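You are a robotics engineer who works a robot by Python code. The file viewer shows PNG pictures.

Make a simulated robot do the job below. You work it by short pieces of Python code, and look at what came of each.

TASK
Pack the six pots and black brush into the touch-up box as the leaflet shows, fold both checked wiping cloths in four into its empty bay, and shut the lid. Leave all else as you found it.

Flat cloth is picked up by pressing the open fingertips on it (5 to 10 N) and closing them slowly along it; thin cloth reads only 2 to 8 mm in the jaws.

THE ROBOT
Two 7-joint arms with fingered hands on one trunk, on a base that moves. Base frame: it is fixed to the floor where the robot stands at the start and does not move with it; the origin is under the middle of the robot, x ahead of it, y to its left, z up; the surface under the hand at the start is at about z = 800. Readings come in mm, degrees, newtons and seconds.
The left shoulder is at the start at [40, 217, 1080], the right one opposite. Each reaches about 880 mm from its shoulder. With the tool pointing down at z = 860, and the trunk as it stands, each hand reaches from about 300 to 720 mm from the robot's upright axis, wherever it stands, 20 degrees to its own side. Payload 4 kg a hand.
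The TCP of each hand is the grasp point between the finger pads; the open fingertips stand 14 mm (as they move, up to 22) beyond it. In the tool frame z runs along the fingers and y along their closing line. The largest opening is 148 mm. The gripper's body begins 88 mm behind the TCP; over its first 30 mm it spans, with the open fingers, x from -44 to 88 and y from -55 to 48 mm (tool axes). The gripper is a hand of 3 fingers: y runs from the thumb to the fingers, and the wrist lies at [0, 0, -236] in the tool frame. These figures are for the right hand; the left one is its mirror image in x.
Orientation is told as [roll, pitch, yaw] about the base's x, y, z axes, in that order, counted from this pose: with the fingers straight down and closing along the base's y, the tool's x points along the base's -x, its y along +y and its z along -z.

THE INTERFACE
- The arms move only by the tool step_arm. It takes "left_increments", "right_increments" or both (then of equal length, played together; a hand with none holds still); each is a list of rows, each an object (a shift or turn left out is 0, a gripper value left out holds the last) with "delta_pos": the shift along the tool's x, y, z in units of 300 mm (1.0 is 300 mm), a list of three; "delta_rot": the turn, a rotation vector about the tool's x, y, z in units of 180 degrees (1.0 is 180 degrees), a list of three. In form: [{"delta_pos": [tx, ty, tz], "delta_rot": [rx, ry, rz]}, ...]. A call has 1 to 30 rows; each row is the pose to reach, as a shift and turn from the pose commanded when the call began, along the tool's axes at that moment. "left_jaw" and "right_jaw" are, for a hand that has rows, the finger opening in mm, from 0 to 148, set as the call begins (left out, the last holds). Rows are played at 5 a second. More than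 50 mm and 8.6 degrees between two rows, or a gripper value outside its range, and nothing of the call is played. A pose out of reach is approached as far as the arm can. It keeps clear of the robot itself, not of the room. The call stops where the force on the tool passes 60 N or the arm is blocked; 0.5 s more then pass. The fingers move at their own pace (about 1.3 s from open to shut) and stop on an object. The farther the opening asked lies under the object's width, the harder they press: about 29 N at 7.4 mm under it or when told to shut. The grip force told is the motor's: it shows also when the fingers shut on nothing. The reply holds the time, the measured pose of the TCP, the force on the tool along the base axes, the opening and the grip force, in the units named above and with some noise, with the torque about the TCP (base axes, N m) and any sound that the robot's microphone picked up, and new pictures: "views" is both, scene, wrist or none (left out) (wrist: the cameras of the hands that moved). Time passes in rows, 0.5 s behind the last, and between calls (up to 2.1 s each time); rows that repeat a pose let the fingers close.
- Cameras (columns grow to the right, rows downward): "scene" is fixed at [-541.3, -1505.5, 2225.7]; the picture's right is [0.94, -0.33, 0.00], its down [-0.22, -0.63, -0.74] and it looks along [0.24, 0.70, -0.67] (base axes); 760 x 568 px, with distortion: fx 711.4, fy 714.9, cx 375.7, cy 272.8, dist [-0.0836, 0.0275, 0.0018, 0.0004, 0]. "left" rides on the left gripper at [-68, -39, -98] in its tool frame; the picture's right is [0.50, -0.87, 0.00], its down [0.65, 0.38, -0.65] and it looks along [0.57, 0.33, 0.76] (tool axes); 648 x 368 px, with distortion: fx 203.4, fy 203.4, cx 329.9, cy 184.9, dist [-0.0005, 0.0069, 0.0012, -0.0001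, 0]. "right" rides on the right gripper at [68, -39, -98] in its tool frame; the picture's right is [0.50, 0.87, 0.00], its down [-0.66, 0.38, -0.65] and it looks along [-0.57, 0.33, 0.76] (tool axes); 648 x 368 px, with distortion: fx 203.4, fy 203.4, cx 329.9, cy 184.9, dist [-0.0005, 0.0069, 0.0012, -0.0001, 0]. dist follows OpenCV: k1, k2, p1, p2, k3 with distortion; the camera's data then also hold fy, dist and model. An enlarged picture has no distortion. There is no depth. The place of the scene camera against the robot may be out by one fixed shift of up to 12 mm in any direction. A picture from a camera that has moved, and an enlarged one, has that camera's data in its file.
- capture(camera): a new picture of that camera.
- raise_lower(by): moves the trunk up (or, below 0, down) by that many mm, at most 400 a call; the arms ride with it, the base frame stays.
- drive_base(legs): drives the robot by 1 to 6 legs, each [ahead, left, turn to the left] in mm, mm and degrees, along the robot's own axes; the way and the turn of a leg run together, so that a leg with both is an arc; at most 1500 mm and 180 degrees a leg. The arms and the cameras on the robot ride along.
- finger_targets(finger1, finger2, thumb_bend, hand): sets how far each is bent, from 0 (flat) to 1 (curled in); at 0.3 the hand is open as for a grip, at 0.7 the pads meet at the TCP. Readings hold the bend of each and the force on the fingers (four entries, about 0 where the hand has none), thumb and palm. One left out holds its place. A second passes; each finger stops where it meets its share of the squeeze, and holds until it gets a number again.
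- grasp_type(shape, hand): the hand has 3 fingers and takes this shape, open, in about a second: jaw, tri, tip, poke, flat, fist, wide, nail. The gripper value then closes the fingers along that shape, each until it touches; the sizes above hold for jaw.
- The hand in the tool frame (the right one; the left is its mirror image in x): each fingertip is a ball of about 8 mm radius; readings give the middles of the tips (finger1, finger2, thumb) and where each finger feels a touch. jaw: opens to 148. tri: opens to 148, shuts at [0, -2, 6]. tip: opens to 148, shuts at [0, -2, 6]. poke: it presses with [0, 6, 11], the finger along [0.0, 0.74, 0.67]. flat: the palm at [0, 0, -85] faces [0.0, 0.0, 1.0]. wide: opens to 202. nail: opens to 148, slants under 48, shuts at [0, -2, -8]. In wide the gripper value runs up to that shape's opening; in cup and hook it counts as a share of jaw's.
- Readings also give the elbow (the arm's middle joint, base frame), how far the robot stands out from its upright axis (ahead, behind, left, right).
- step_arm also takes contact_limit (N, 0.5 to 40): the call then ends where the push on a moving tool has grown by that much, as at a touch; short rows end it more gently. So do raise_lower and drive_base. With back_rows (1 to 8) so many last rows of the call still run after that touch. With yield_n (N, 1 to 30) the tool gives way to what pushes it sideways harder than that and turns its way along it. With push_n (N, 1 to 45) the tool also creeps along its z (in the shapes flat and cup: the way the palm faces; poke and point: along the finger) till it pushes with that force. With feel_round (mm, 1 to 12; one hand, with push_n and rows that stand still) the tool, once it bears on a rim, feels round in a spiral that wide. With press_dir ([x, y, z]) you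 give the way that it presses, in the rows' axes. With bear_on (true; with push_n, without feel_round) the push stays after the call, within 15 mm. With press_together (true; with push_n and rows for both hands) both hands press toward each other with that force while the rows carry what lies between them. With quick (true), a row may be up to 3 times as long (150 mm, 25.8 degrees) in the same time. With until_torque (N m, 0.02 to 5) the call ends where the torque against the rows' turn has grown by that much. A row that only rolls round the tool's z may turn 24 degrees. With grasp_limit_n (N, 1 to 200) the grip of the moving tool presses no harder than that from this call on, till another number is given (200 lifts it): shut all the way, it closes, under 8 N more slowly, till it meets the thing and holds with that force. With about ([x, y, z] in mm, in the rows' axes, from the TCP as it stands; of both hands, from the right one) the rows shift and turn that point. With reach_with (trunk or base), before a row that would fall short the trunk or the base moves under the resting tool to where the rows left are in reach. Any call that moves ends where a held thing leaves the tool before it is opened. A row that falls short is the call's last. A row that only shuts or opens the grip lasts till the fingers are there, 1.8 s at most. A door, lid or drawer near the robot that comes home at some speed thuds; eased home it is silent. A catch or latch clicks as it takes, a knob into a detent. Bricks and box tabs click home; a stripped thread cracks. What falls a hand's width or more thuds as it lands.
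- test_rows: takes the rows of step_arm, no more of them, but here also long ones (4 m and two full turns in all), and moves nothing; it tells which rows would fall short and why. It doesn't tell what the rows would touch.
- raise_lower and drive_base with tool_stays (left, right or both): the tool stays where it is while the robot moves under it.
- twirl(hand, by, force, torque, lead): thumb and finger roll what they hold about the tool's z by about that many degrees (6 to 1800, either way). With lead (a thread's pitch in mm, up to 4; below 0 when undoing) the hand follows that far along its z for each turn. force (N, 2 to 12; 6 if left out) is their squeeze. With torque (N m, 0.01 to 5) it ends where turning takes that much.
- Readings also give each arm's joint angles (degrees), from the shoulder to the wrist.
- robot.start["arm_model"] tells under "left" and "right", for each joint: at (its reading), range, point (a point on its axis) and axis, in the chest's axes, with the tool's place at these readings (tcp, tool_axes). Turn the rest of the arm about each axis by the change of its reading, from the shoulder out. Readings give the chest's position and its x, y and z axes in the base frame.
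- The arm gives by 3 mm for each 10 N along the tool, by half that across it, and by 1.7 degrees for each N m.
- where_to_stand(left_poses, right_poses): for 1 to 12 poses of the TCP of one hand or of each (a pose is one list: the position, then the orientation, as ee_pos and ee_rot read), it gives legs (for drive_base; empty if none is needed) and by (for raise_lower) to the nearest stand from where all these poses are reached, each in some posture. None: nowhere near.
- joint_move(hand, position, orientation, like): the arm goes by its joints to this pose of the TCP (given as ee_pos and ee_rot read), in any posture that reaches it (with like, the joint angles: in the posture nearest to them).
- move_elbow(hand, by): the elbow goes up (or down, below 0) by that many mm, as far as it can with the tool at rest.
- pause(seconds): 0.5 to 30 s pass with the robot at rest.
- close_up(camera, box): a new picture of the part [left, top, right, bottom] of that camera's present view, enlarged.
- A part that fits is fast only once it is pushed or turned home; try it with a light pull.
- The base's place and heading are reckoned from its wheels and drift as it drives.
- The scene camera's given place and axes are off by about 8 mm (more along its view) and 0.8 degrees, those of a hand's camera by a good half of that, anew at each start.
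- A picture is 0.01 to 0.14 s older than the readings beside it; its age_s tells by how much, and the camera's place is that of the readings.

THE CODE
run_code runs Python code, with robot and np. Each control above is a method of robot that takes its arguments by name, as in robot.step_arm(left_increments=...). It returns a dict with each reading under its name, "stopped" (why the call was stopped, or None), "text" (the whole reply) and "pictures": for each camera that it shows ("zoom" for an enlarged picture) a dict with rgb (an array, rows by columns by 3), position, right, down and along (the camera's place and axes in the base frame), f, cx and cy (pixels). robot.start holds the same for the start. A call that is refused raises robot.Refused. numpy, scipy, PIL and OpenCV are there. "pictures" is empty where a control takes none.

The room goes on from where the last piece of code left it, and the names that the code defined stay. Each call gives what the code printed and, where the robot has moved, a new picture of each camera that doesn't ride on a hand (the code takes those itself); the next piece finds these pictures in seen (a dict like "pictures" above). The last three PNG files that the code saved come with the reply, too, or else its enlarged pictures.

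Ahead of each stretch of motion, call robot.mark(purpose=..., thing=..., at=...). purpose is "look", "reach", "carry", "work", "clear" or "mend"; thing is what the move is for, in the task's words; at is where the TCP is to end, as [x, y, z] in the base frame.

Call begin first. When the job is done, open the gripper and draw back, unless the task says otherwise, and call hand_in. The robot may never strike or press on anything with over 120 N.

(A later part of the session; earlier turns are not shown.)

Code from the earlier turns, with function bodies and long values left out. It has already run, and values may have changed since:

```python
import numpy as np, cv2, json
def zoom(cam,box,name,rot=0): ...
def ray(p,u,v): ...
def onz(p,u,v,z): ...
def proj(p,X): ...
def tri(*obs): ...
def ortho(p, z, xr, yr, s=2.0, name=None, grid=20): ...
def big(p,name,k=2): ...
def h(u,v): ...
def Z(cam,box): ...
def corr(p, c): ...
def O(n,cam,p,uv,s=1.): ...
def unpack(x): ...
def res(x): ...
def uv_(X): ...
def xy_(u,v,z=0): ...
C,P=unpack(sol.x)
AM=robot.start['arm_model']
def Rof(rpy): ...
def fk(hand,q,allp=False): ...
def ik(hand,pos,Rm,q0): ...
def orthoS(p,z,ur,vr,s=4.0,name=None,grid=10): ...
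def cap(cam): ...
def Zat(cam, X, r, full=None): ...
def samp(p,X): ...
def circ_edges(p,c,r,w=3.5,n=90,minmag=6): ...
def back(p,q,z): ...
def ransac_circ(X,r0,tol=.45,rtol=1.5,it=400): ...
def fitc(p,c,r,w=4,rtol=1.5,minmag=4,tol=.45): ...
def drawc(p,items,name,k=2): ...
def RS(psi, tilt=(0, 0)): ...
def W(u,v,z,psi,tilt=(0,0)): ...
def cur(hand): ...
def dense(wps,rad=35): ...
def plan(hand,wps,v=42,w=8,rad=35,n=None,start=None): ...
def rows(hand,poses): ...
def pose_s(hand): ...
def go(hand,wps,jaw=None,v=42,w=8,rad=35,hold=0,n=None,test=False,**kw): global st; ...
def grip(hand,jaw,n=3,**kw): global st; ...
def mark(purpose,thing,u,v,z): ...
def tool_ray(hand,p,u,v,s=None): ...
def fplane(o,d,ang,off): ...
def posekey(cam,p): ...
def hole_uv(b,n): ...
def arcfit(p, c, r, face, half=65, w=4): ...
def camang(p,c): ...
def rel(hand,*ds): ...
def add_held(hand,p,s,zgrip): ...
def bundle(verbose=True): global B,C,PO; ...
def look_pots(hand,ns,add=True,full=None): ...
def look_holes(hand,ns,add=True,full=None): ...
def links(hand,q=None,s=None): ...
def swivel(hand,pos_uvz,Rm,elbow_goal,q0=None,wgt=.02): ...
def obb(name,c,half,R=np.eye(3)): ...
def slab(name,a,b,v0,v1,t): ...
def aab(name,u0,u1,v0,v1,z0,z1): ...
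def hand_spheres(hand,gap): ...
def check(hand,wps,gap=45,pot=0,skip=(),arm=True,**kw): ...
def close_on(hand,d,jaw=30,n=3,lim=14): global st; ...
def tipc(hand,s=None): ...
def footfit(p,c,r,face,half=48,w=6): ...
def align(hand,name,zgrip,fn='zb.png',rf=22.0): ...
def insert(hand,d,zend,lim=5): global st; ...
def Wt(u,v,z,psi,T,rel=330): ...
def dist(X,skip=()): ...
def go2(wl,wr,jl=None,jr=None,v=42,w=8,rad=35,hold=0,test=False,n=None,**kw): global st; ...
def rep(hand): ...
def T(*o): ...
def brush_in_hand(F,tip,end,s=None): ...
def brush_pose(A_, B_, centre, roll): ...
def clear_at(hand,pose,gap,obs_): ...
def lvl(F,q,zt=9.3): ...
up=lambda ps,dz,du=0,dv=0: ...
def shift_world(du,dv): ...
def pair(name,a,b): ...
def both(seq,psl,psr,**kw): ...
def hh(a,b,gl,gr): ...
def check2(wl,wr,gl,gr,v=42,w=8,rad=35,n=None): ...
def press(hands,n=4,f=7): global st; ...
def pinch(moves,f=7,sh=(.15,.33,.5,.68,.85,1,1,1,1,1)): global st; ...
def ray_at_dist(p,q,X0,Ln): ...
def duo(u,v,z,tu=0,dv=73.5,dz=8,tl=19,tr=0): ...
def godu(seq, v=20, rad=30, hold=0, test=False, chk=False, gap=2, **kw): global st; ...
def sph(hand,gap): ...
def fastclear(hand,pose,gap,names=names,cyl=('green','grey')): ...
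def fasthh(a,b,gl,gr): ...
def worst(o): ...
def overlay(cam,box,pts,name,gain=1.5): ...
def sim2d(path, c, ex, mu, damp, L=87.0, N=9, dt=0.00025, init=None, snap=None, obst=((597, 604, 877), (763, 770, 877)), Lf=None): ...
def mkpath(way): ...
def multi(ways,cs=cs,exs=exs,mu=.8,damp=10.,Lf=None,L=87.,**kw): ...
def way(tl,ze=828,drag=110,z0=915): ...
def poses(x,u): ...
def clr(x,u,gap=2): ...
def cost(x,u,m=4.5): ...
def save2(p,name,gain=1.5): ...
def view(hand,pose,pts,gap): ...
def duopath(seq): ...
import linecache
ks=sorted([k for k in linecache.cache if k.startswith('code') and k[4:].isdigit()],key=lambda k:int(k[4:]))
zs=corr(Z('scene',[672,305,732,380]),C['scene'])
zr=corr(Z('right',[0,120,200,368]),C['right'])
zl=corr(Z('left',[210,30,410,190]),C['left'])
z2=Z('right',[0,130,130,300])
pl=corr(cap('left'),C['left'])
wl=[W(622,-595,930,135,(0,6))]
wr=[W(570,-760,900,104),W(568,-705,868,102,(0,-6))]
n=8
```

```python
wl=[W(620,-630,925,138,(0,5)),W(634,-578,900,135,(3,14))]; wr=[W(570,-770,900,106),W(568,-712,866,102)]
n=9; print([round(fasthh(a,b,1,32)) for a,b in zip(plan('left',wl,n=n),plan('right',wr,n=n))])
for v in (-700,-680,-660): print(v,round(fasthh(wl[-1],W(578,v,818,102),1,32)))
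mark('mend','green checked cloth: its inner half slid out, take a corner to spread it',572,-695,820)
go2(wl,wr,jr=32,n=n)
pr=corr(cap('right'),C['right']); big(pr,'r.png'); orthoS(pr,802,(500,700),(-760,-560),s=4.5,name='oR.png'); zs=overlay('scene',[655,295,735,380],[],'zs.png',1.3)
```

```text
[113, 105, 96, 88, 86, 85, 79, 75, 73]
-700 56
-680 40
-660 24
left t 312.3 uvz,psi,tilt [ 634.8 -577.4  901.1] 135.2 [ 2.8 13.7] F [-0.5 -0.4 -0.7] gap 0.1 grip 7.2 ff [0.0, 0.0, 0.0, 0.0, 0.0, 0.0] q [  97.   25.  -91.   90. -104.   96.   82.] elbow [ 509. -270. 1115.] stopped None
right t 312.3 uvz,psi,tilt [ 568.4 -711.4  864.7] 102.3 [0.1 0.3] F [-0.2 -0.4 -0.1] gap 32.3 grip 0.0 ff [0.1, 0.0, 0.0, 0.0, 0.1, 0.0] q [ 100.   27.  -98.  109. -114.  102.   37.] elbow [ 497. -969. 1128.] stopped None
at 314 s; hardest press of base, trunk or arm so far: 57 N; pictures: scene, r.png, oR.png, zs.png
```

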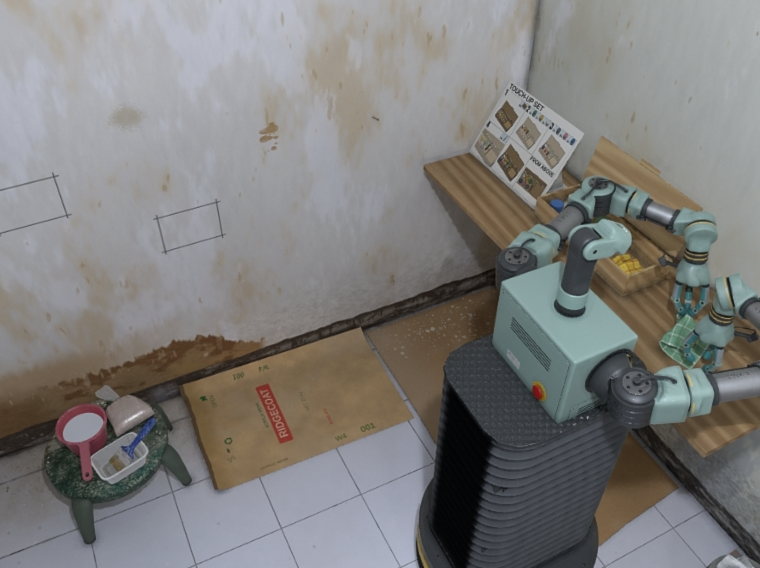

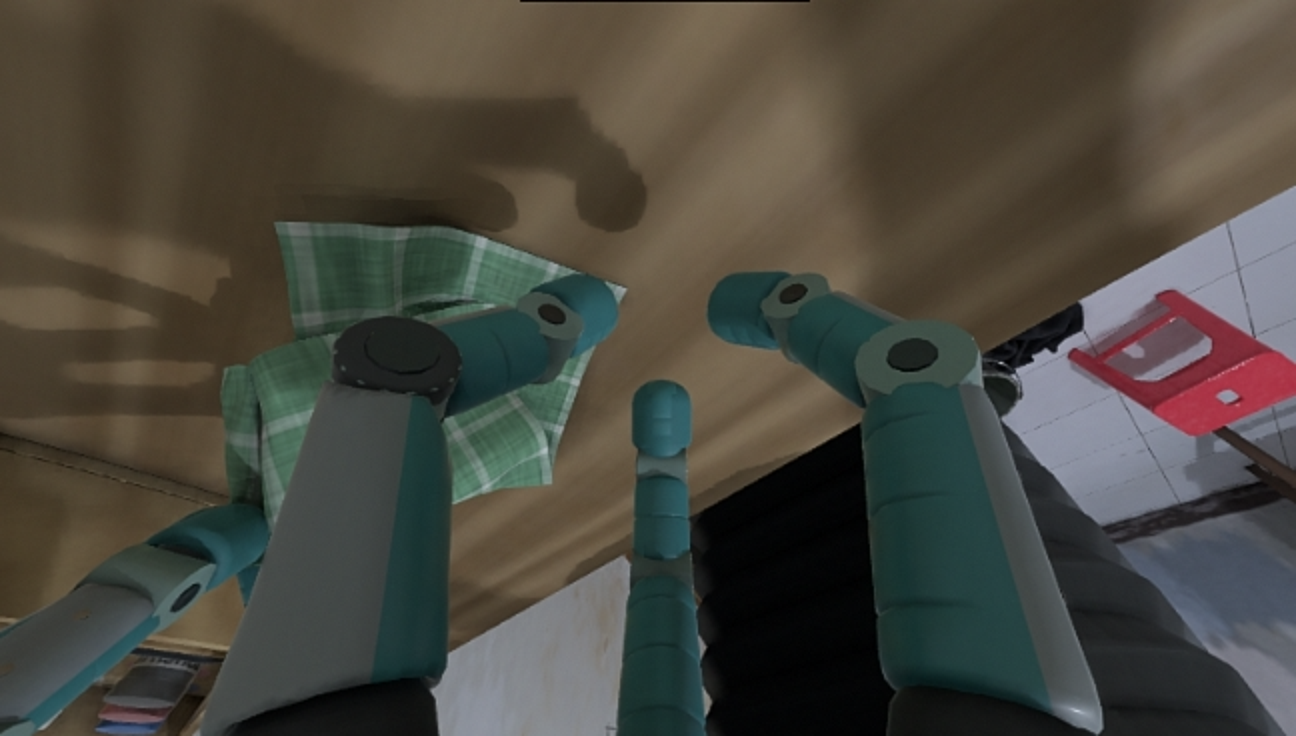

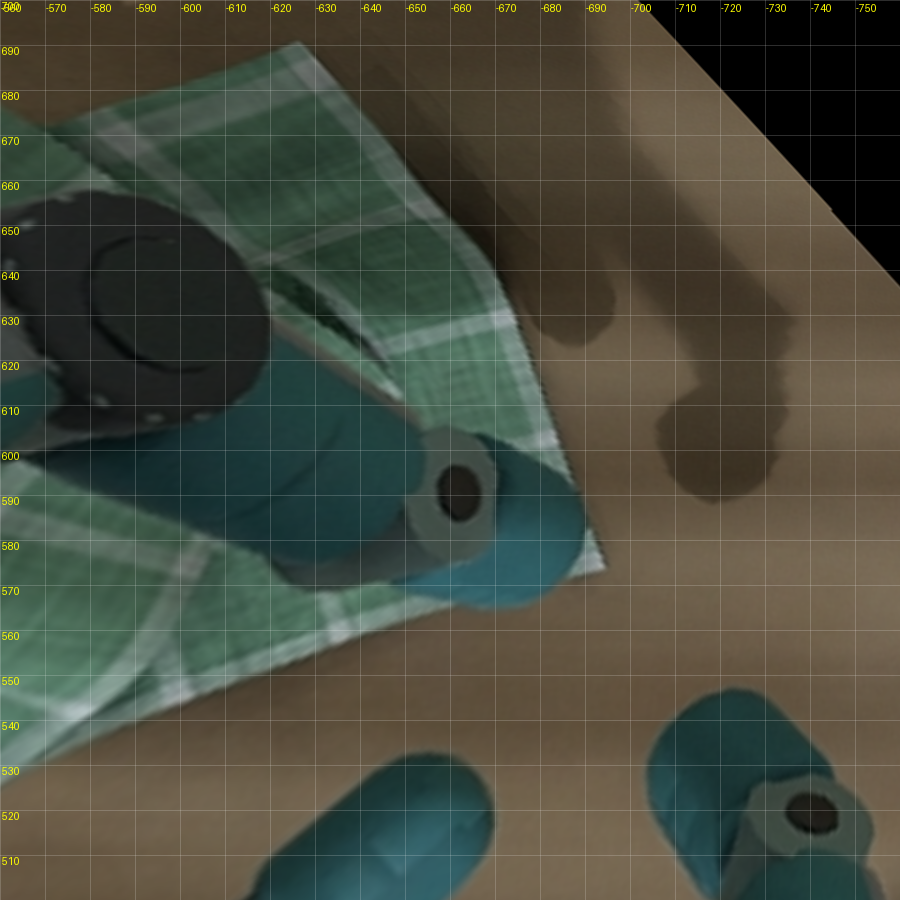

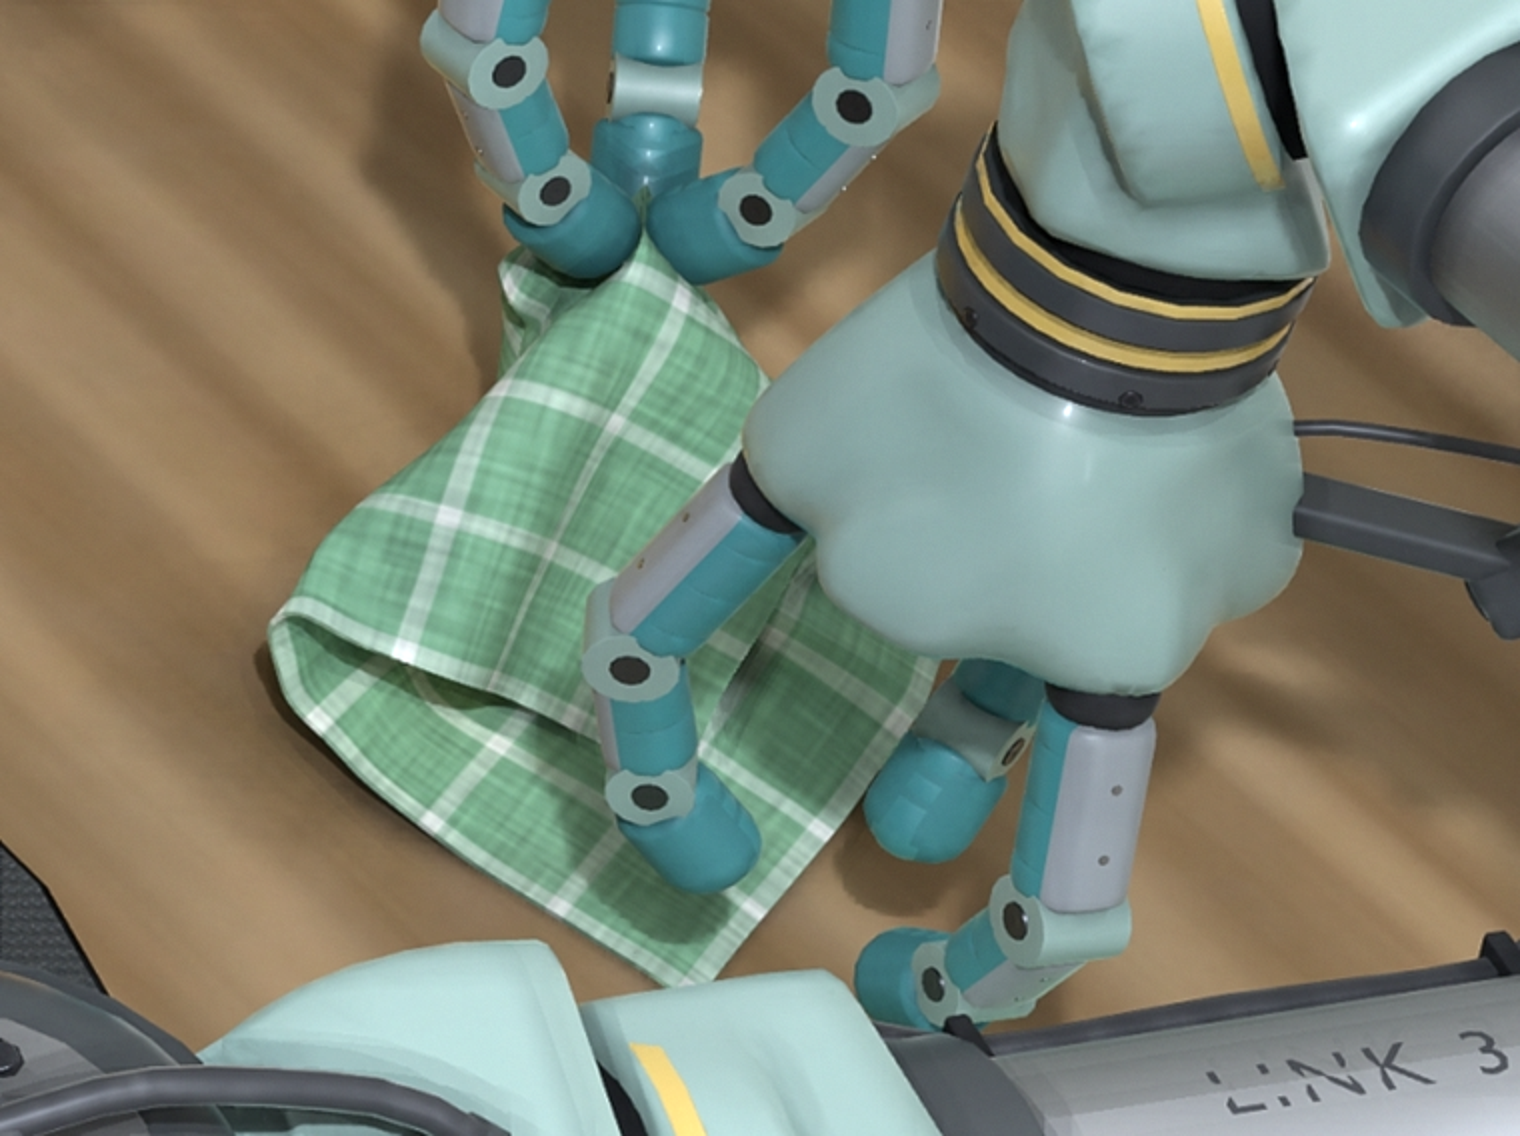

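```python
pl=corr(cap('left'),C['left']); save2(pl,'l.png',1.3)
zr=overlay('right',[90,90,300,270],[],'zr.png',1.7)
zl=overlay('left',[200,40,460,220],[],'zl.png',1.5)
print(uv_(pr['position']),uv_(pl['position']))
```

```text
[ 619.9  -767.05  957.47] [ 620.25 -480.34  981.45]
at 317 s; hardest press of base, trunk or arm so far: 57 N; pictures: l.png, zr.png, zl.png
```

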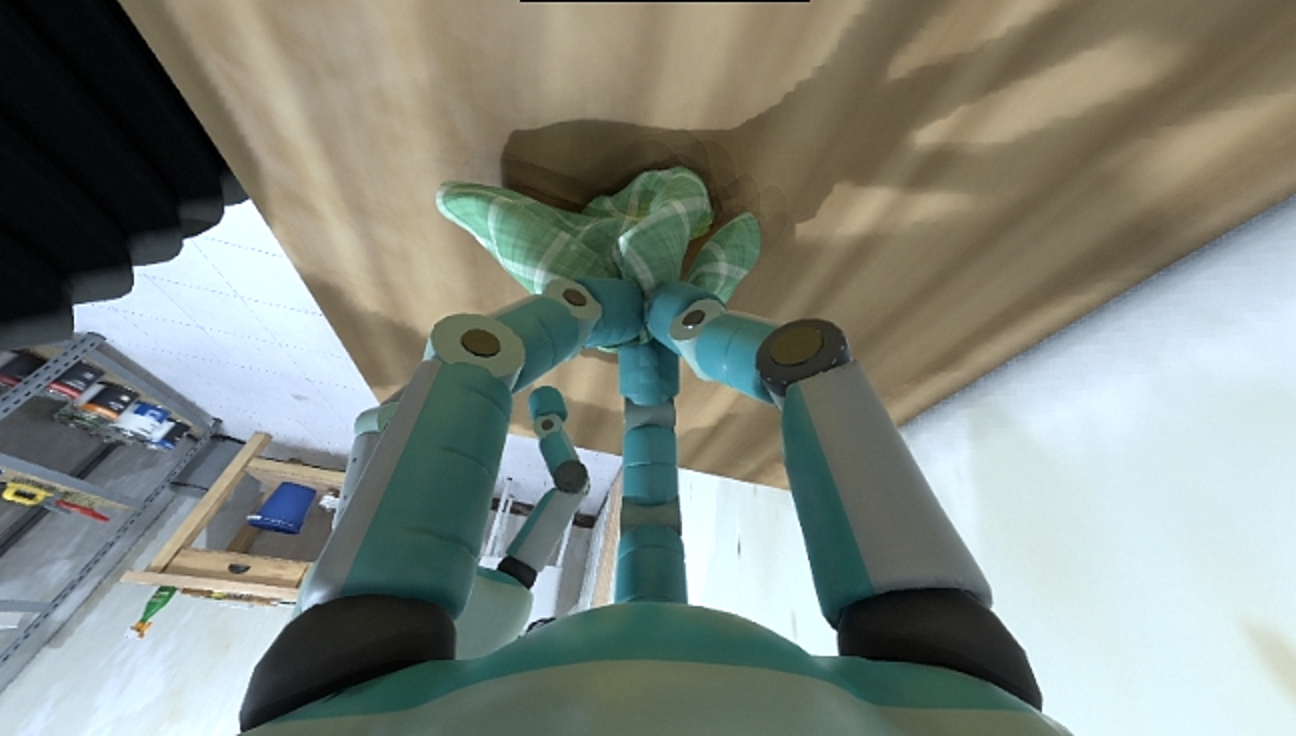

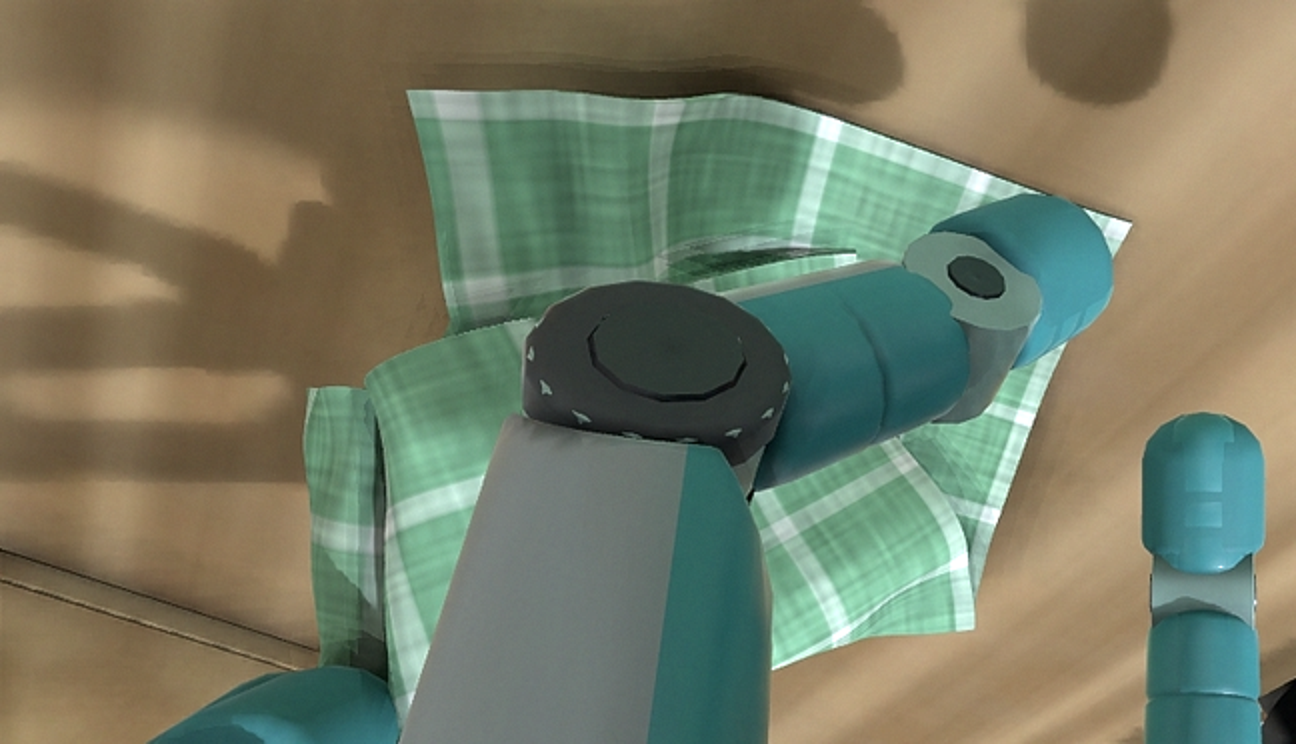

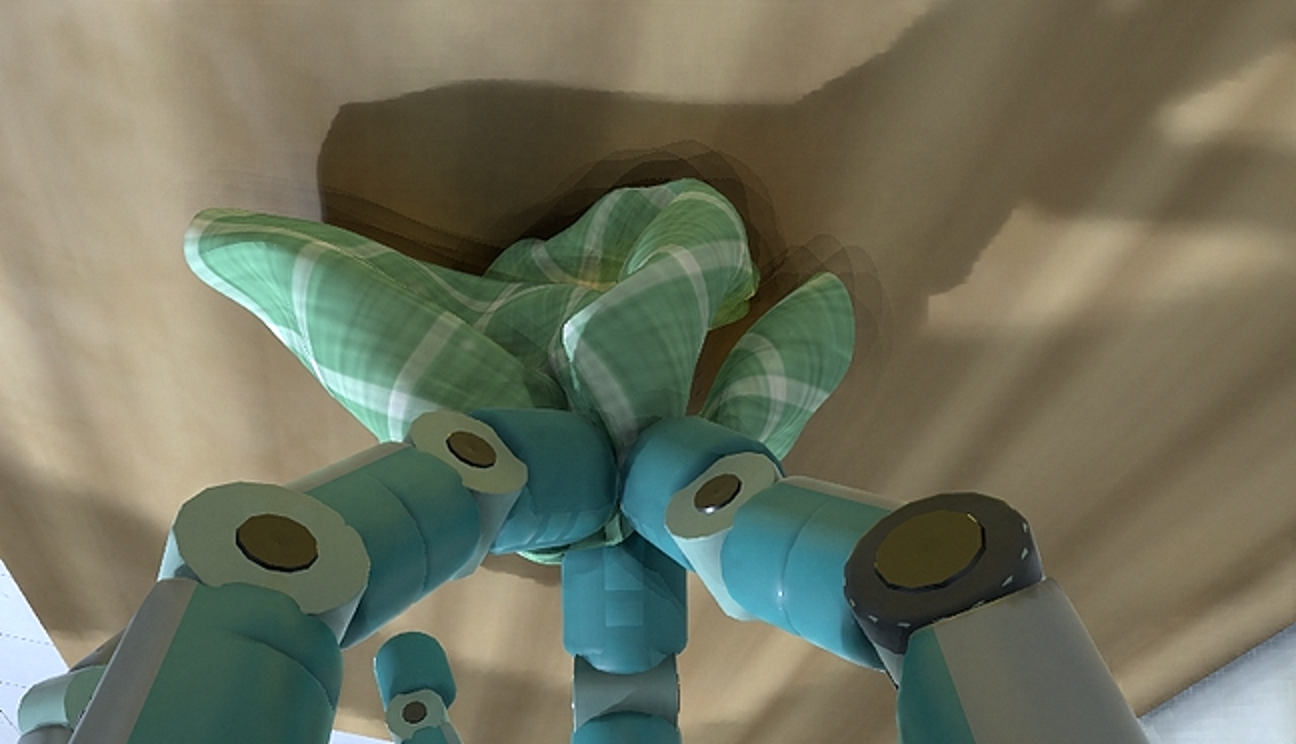

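```python
print('s1',T((zs,(752,912)),(zr,(980,184))),'s2',T((zs,(820,830)),(zr,(826,130))),'s3',T((zs,(897,725)),(zr,(667,113))))
print('s3 in',T((zs,(797,662)),(zr,(658,268))))
s3=T((zs,(897,725)),(zr,(667,113)))[0]
for z in range(810,865,5):
    X=uv_(onz(zr,*h(458,105),z)); Y=uv_(onz(zr,*h(478,295),z)); B=uv_(onz(zr,*h(410,91),z)); print(z,X.round(),round(np.linalg.norm(X-s3),1),Y.round(),B.round())
print('OT',[uv_(onz(zr,*h(857,252),z)).round() for z in (805,815,825)])
print('outer crease end',[uv_(onz(zr,*h(367,378),z)).round() for z in (840,860,880)])
print('closed corner',T((zs,(508,268)),(zl,(570,335))),'tube end',T((zs,(272,628)),(zl,(195,222))))
```

```text
s1 (array([ 600.1, -673.1,  790.2]), [1.2, 1.2]) s2 (array([ 630.4, -661.7,  789.1]), [0.8, 0.8]) s3 (array([ 653.1, -654.3,  803.2]), [0.2, 0.2])
s3 in (array([ 638.7, -635.7,  816.1]), [3.3, 3.3])
810 [ 680. -636.  810.] 33.1 [ 667. -594.  810.] [ 687. -633.  810.]
815 [ 678. -640.  815.] 30.6 [ 665. -599.  815.] [ 684. -638.  815.]
820 [ 676. -645.  820.] 29.7 [ 663. -605.  820.] [ 682. -642.  820.]
825 [ 674. -649.  825.] 30.4 [ 662. -611.  825.] [ 680. -647.  825.]
830 [ 672. -654.  830.] 32.6 [ 660. -617.  830.] [ 678. -651.  830.]
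835 [ 670. -658.  835.] 36.0 [ 659. -623.  835.] [ 675. -656.  835.]
840 [ 668. -663.  840.] 40.4 [ 657. -629.  840.] [ 673. -660.  840.]
845 [ 666. -667.  845.] 45.4 [ 655. -635.  845.] [ 671. -665.  845.]
850 [ 663. -671.  850.] 50.9 [ 654. -641.  850.] [ 669. -669.  850.]
855 [ 661. -676.  855.] 56.7 [ 652. -646.  855.] [ 666. -674.  855.]
860 [ 659. -680.  860.] 62.8 [ 651. -652.  860.] [ 664. -678.  860.]
OT [array([ 613., -652.,  805.]), array([ 613., -660.,  815.]), array([ 613., -667.,  825.])]
outer crease end [array([ 667., -596.,  840.]), array([ 659., -625.,  860.]), array([ 651., -654.,  880.])]
closed corner (array([ 615.2, -562.8,  871.6]), [3.5, 3.5]) tube end (array([ 536.9, -594. ,  829.2]), [3.2, 3.2])
at 317 s; hardest press of base, trunk or arm so far: 57 N; pictures: none, as the robot has not moved
```

```python
def tl_(a,d): return (a*np.cos(np.radians(d)),a*np.sin(np.radians(d)))
def e_(d): return np.array([np.cos(np.radians(d)),np.sin(np.radians(d))])
Bp=np.array([685,-630.])
for dist_ in (70,80,90):
  for zL in (835,860,890):
    out=[]
    for t in (15,25,35):
        P=Bp+dist_*e_(120); out.append(round(fasthh(W(*P,zL,135,tl_(t,120)),W(*Bp,818,155),1,30)))
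    print(dist_,zL,out)
print('hang')
for dist_ in (60,66,72):
    for t1,t2 in ((15,15),(20,20),(25,25),(25,10)):
        P=Bp+dist_*e_(125); print(dist_,t1,t2,round(fasthh(W(*P,940,135,tl_(t1,125)),W(*Bp,935,155,tl_(t2,305)),1,1)),round(fasthh(W(*P,940,135,tl_(t1,125)),W(*Bp,935,155,tl_(t2,305)),26,26)))
go2([W(650,-552,862,135,tl_(28,115))],[W(675,-660,868,155,tl_(8,305))],test=True)
```

```text
70 835 [-4, 3, 10]
70 860 [-15, -8, 1]
70 890 [-17, -10, -4]
80 835 [5, 11, 19]
80 860 [-6, 2, 11]
80 890 [-8, 0, 6]
90 835 [13, 20, 27]
90 860 [3, 11, 21]
90 890 [2, 10, 16]
hang
60 15 15 10 4
60 20 20 12 6
60 25 25 15 9
60 25 10 12 7
66 15 15 15 7
66 20 20 18 10
66 25 25 21 13
66 25 10 17 11
72 15 15 19 11
72 20 20 23 14
72 25 25 26 17
72 25 10 23 14
9 every row is in reach
left fingertips at the last pose, as now bent (base frame): [[706.0, -467.0, 854.0], [719.0, -474.0, 862.0], [722.0, -462.0, 855.0]]
right fingertips at the last pose, as now bent (base frame): [[770.0, -585.0, 860.0], [731.0, -573.0, 865.0], [761.0, -545.0, 865.0]]
at 320 s; hardest press of base, trunk or arm so far: 57 N; pictures: scene
```

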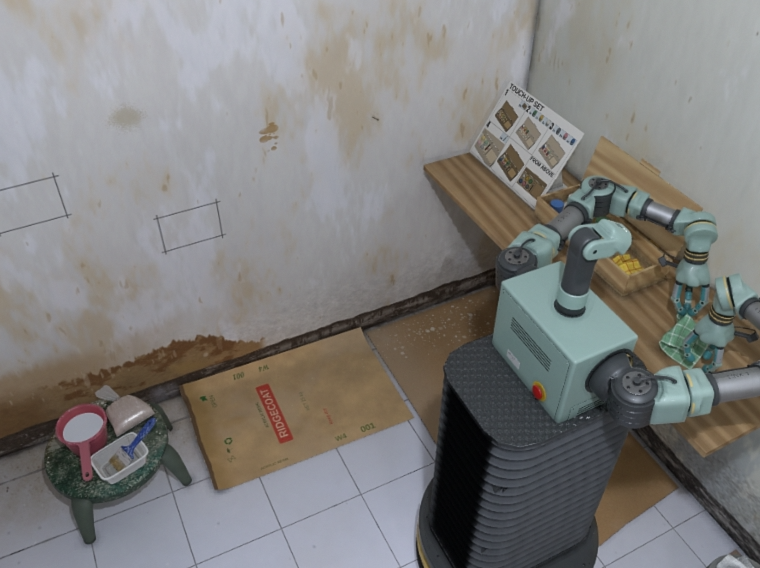

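```python
wl=[W(652,-564,868,135,tl_(20,105)),W(664,-555,838,135,tl_(25,118))]
wr=[W(640,-700,885,135,tl_(5,305)),W(700,-655,868,155,tl_(6,305))]
n=10; print([round(fasthh(a,b,1,30)) for a,b in zip(plan('left',wl,n=n),plan('right',wr,n=n))])
print([worst(fastclear('left',p,1,['rightw','front','back','lid','shelf'],())) for p in plan('left',wl,n=n)][::3])
print(view('right',wr[-1],[(700,-630,803),(690,-640,803),(710,-620,803)],30))
mark('mend','green checked cloth: pull its inner half back into the fold',695,-625,820)
go2(wl,wr,jr=30,n=n)
pr=corr(cap('right'),C['right']); big(pr,'r.png'); orthoS(pr,803,(560,760),(-720,-520),s=4.5,name='oR.png'); zs=overlay('scene',[655,285,735,365],[],'zs.png',1.3)
```

```text
[71, 70, 65, 60, 56, 52, 48, 45, 45, 46]
[('shelf', 82.5), ('shelf', 63.1), ('shelf', 39.5), ('shelf', 21.9)]
[(615, 248, 'ok'), (637, 272, 'ok'), (591, 223, 'ok')]
left t 322.1 uvz,psi,tilt [ 664.6 -555.4  838.9] 135.0 [-11.1  21.5] F [0.2 0.6 0.8] gap 0.1 grip 7.0 ff [0.0, 0.0, 0.0, 0.0, 0.0, 0.0] q [  86.   34.  -88.  101. -117.   76.   91.] elbow [ 486. -214. 1050.] stopped None
right t 322.1 uvz,psi,tilt [ 698.9 -655.7  869.2] 154.9 [ 3.6 -5.2] F [ 0.4 -0.1 -0.4] gap 31.1 grip 0.1 ff [0.0, 0.0, 0.0, 0.0, 0.0, 0.0] q [  99.   11. -103.   66. -102.   99.  -44.] elbow [ 526. -868. 1126.] stopped None
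at 323 s; hardest press of base, trunk or arm so far: 57 N; pictures: scene, r.png, oR.png, zs.png
```

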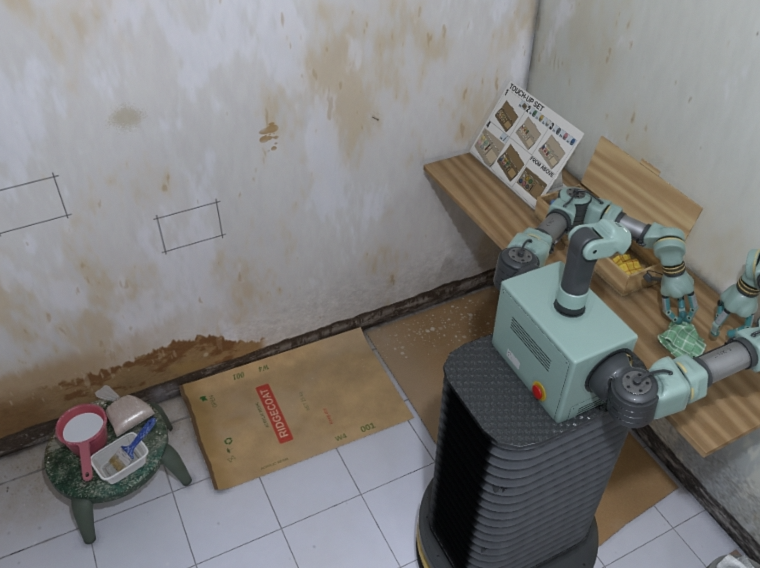

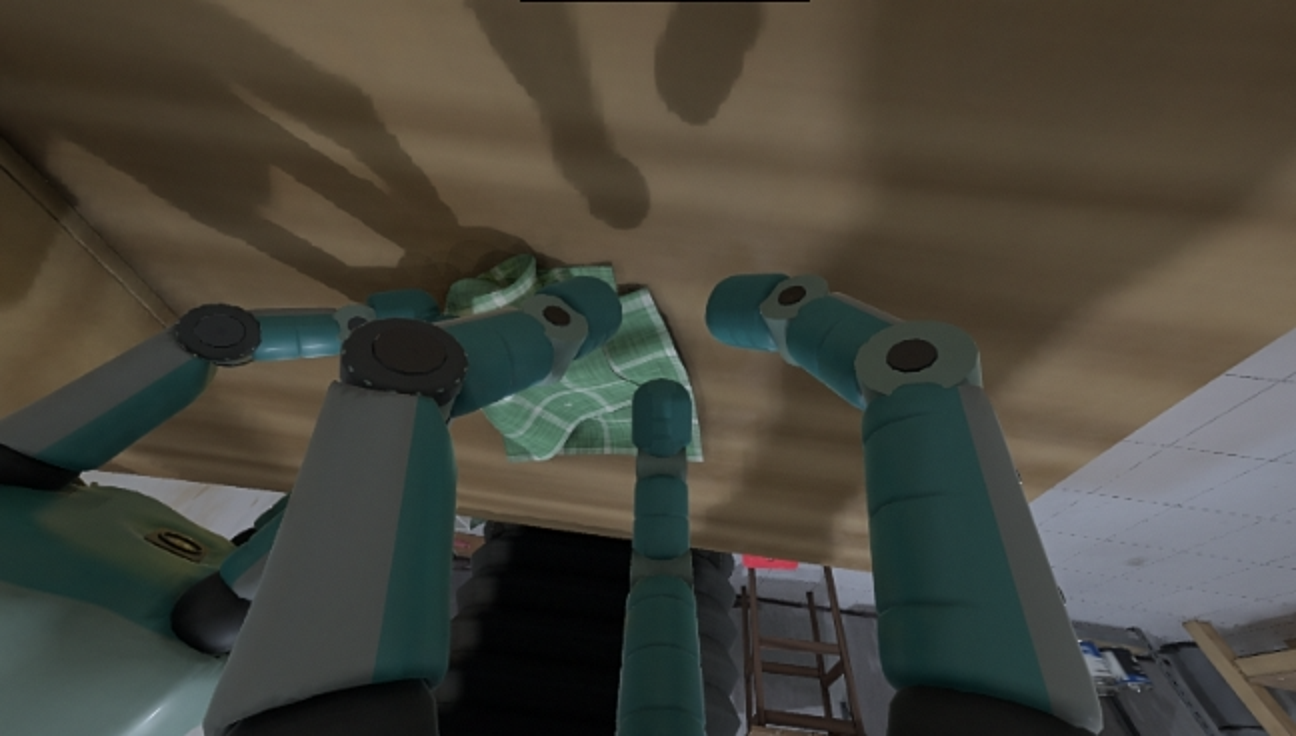

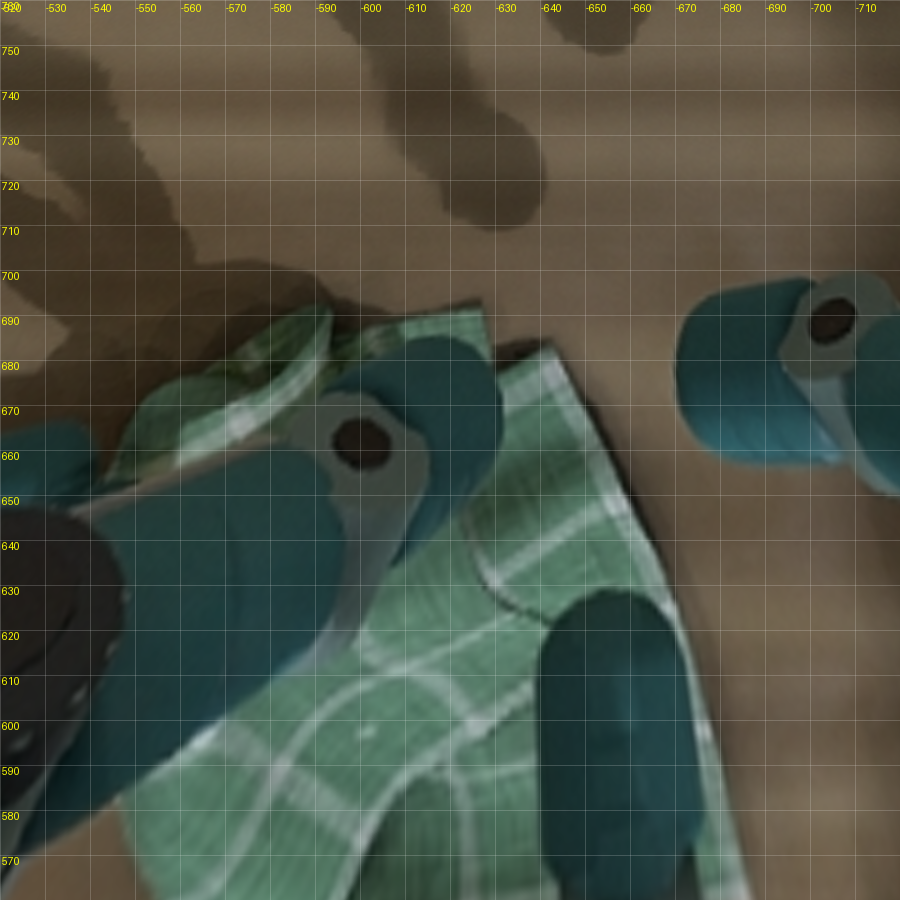

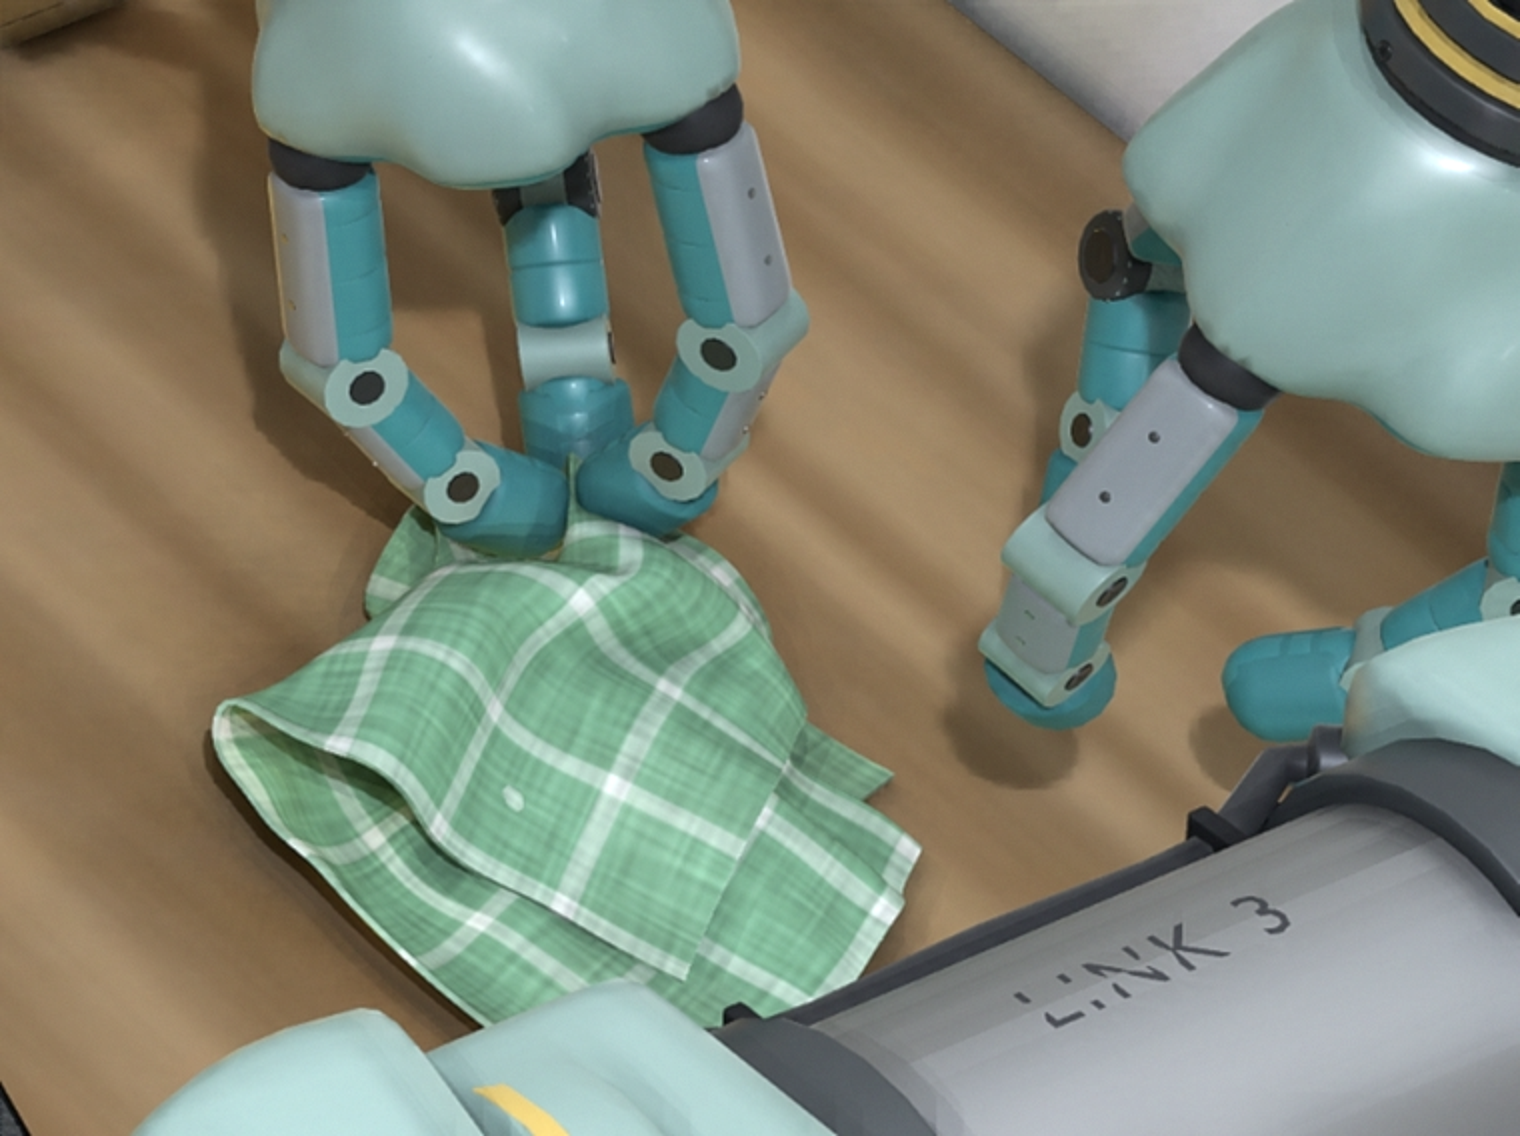

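```python
zr=overlay('right',[240,110,370,200],[],'zr.png',1.9)
zs2=overlay('scene',[680,315,720,355],[],'zs.png',1.3)
zl=overlay('left',[200,60,460,240],[],'zl.png',1.5)
print('B',T((zs,(921,850)),(pr,(647,287))),'OBc',T((zs,(893,775)),(pr,(612,265))),'s3',T((zs,(895,905)),(pr,(668,350))),'OT',uv_(onz(zs,*h(686,978),812)).round())
```

```text
B (array([ 677.3, -640.2,  794.2]), [1.9, 1.9]) OBc (array([ 686.7, -623.5,  794.9]), [2.2, 2.2]) s3 (array([ 650.7, -654.2,  805.6]), [1.4, 1.4]) OT [ 595. -652.  812.]
at 327 s; hardest press of base, trunk or arm so far: 57 N; pictures: zr.png, zs.png, zl.png
```

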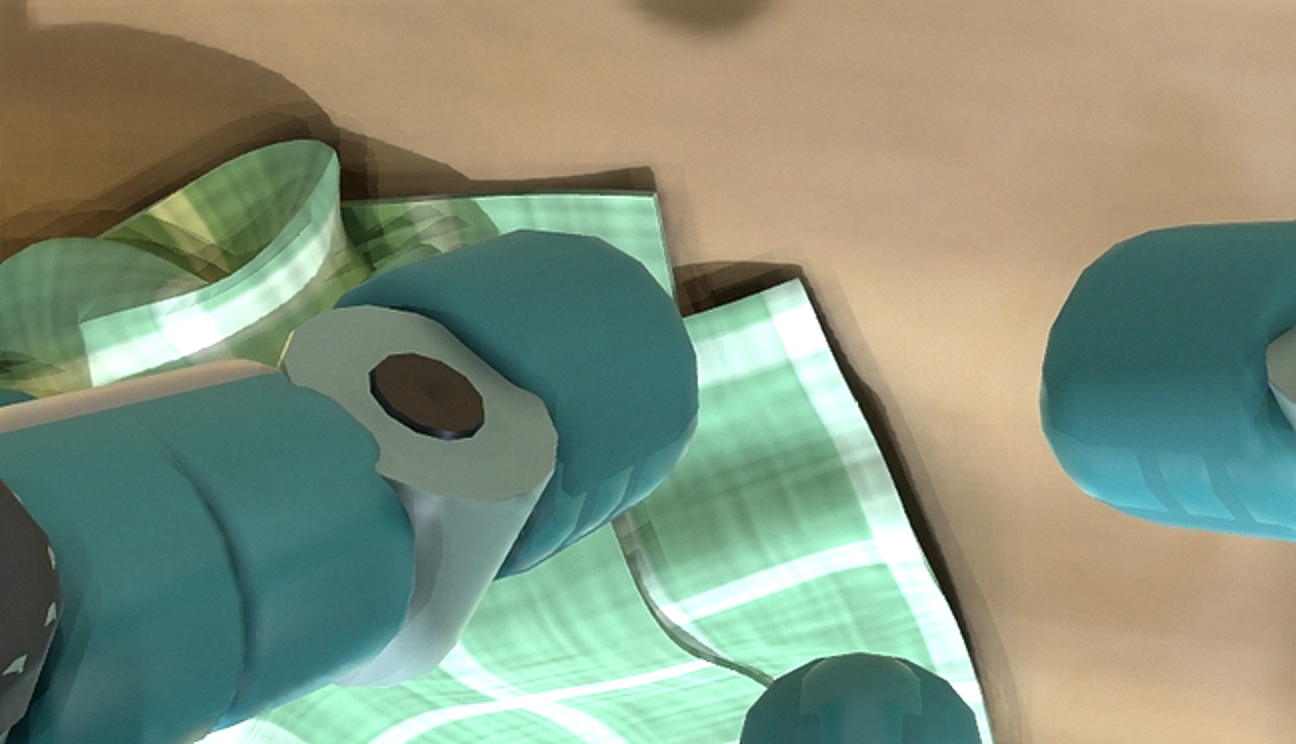

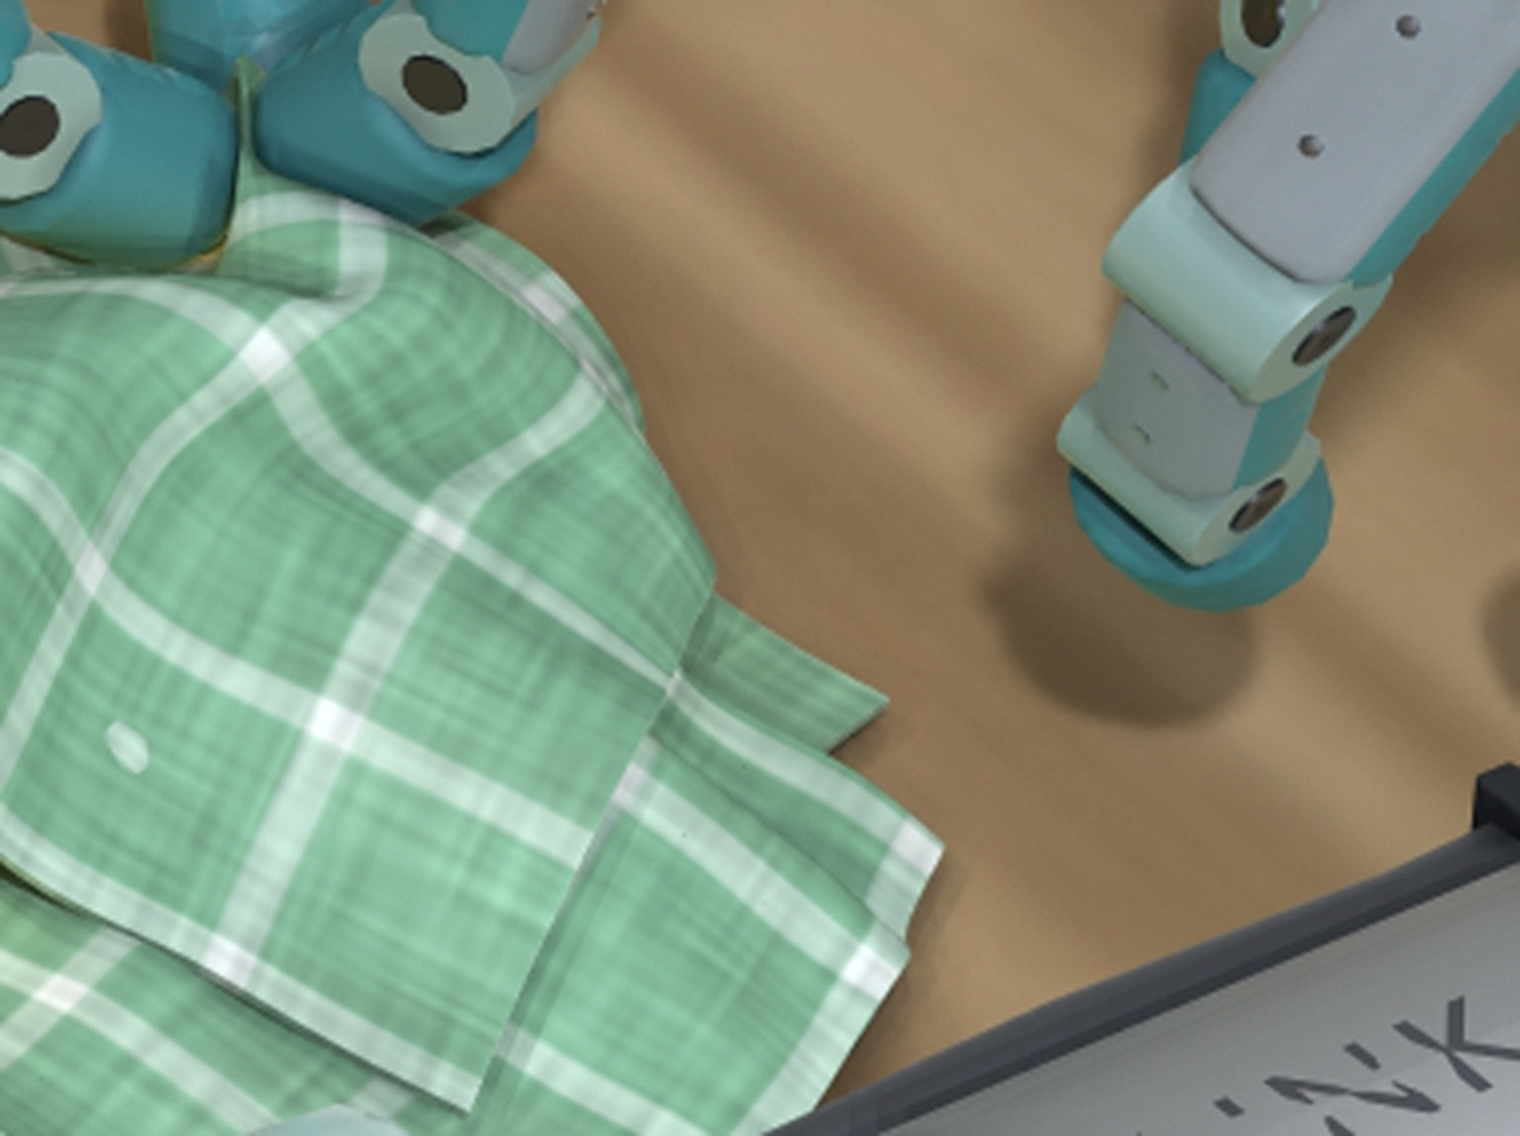

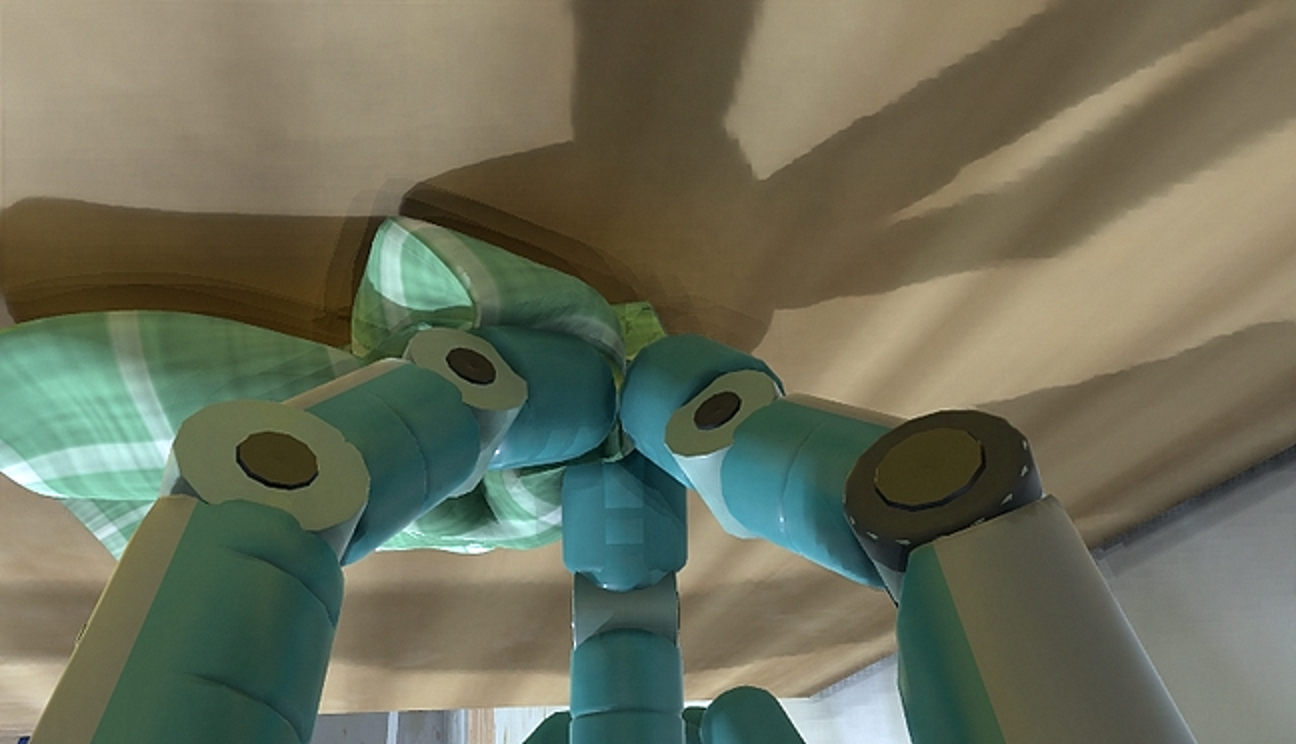

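```python
L=cur('left')
for ps in (170,180):
    print(ps,[round(fasthh(L,W(667,v,z,ps),1,g)) for v,z,g in ((-647,850,28),(-646,830,28),(-645,818,28),(-633,817,1),(-633,840,1))])
go('right',[W(669,-648,850,178),W(667,-645,826,178)],test=True)
for dist_ in (66,75,85):
    for t1,t2 in ((15,15),(22,22)):
        P=np.array([670,-633])+dist_*e_(118); print(dist_,t1,round(fasthh(W(*P,940,135,tl_(t1,118)),W(670,-633,935,178,tl_(t2,298)),1,1)))
print([uv_(onz(pr,*h(647,287),z)).round(1) for z in (803,807,811)],[uv_(onz(pr,*h(612,265),z)).round(1) for z in (803,807)])
```

```text
170 [-3, -3, -4, -8, -8]
180 [-6, -6, -6, -10, -11]
6 every row is in reach
right fingertips at the last pose, as now bent (base frame): [[767.0, -564.0, 821.0], [727.0, -567.0, 821.0], [744.0, -532.0, 820.0]]
66 15 10
66 22 15
75 15 16
75 22 22
85 15 22
85 22 31
[array([ 683.6, -642.8,  803. ]), array([ 686.2, -643.1,  807. ]), array([ 688.7, -643.5,  811. ])] [array([ 692.2, -627.2,  803. ]), array([ 694.5, -628. ,  807. ])]
at 329 s; hardest press of base, trunk or arm so far: 57 N; pictures: scene
```

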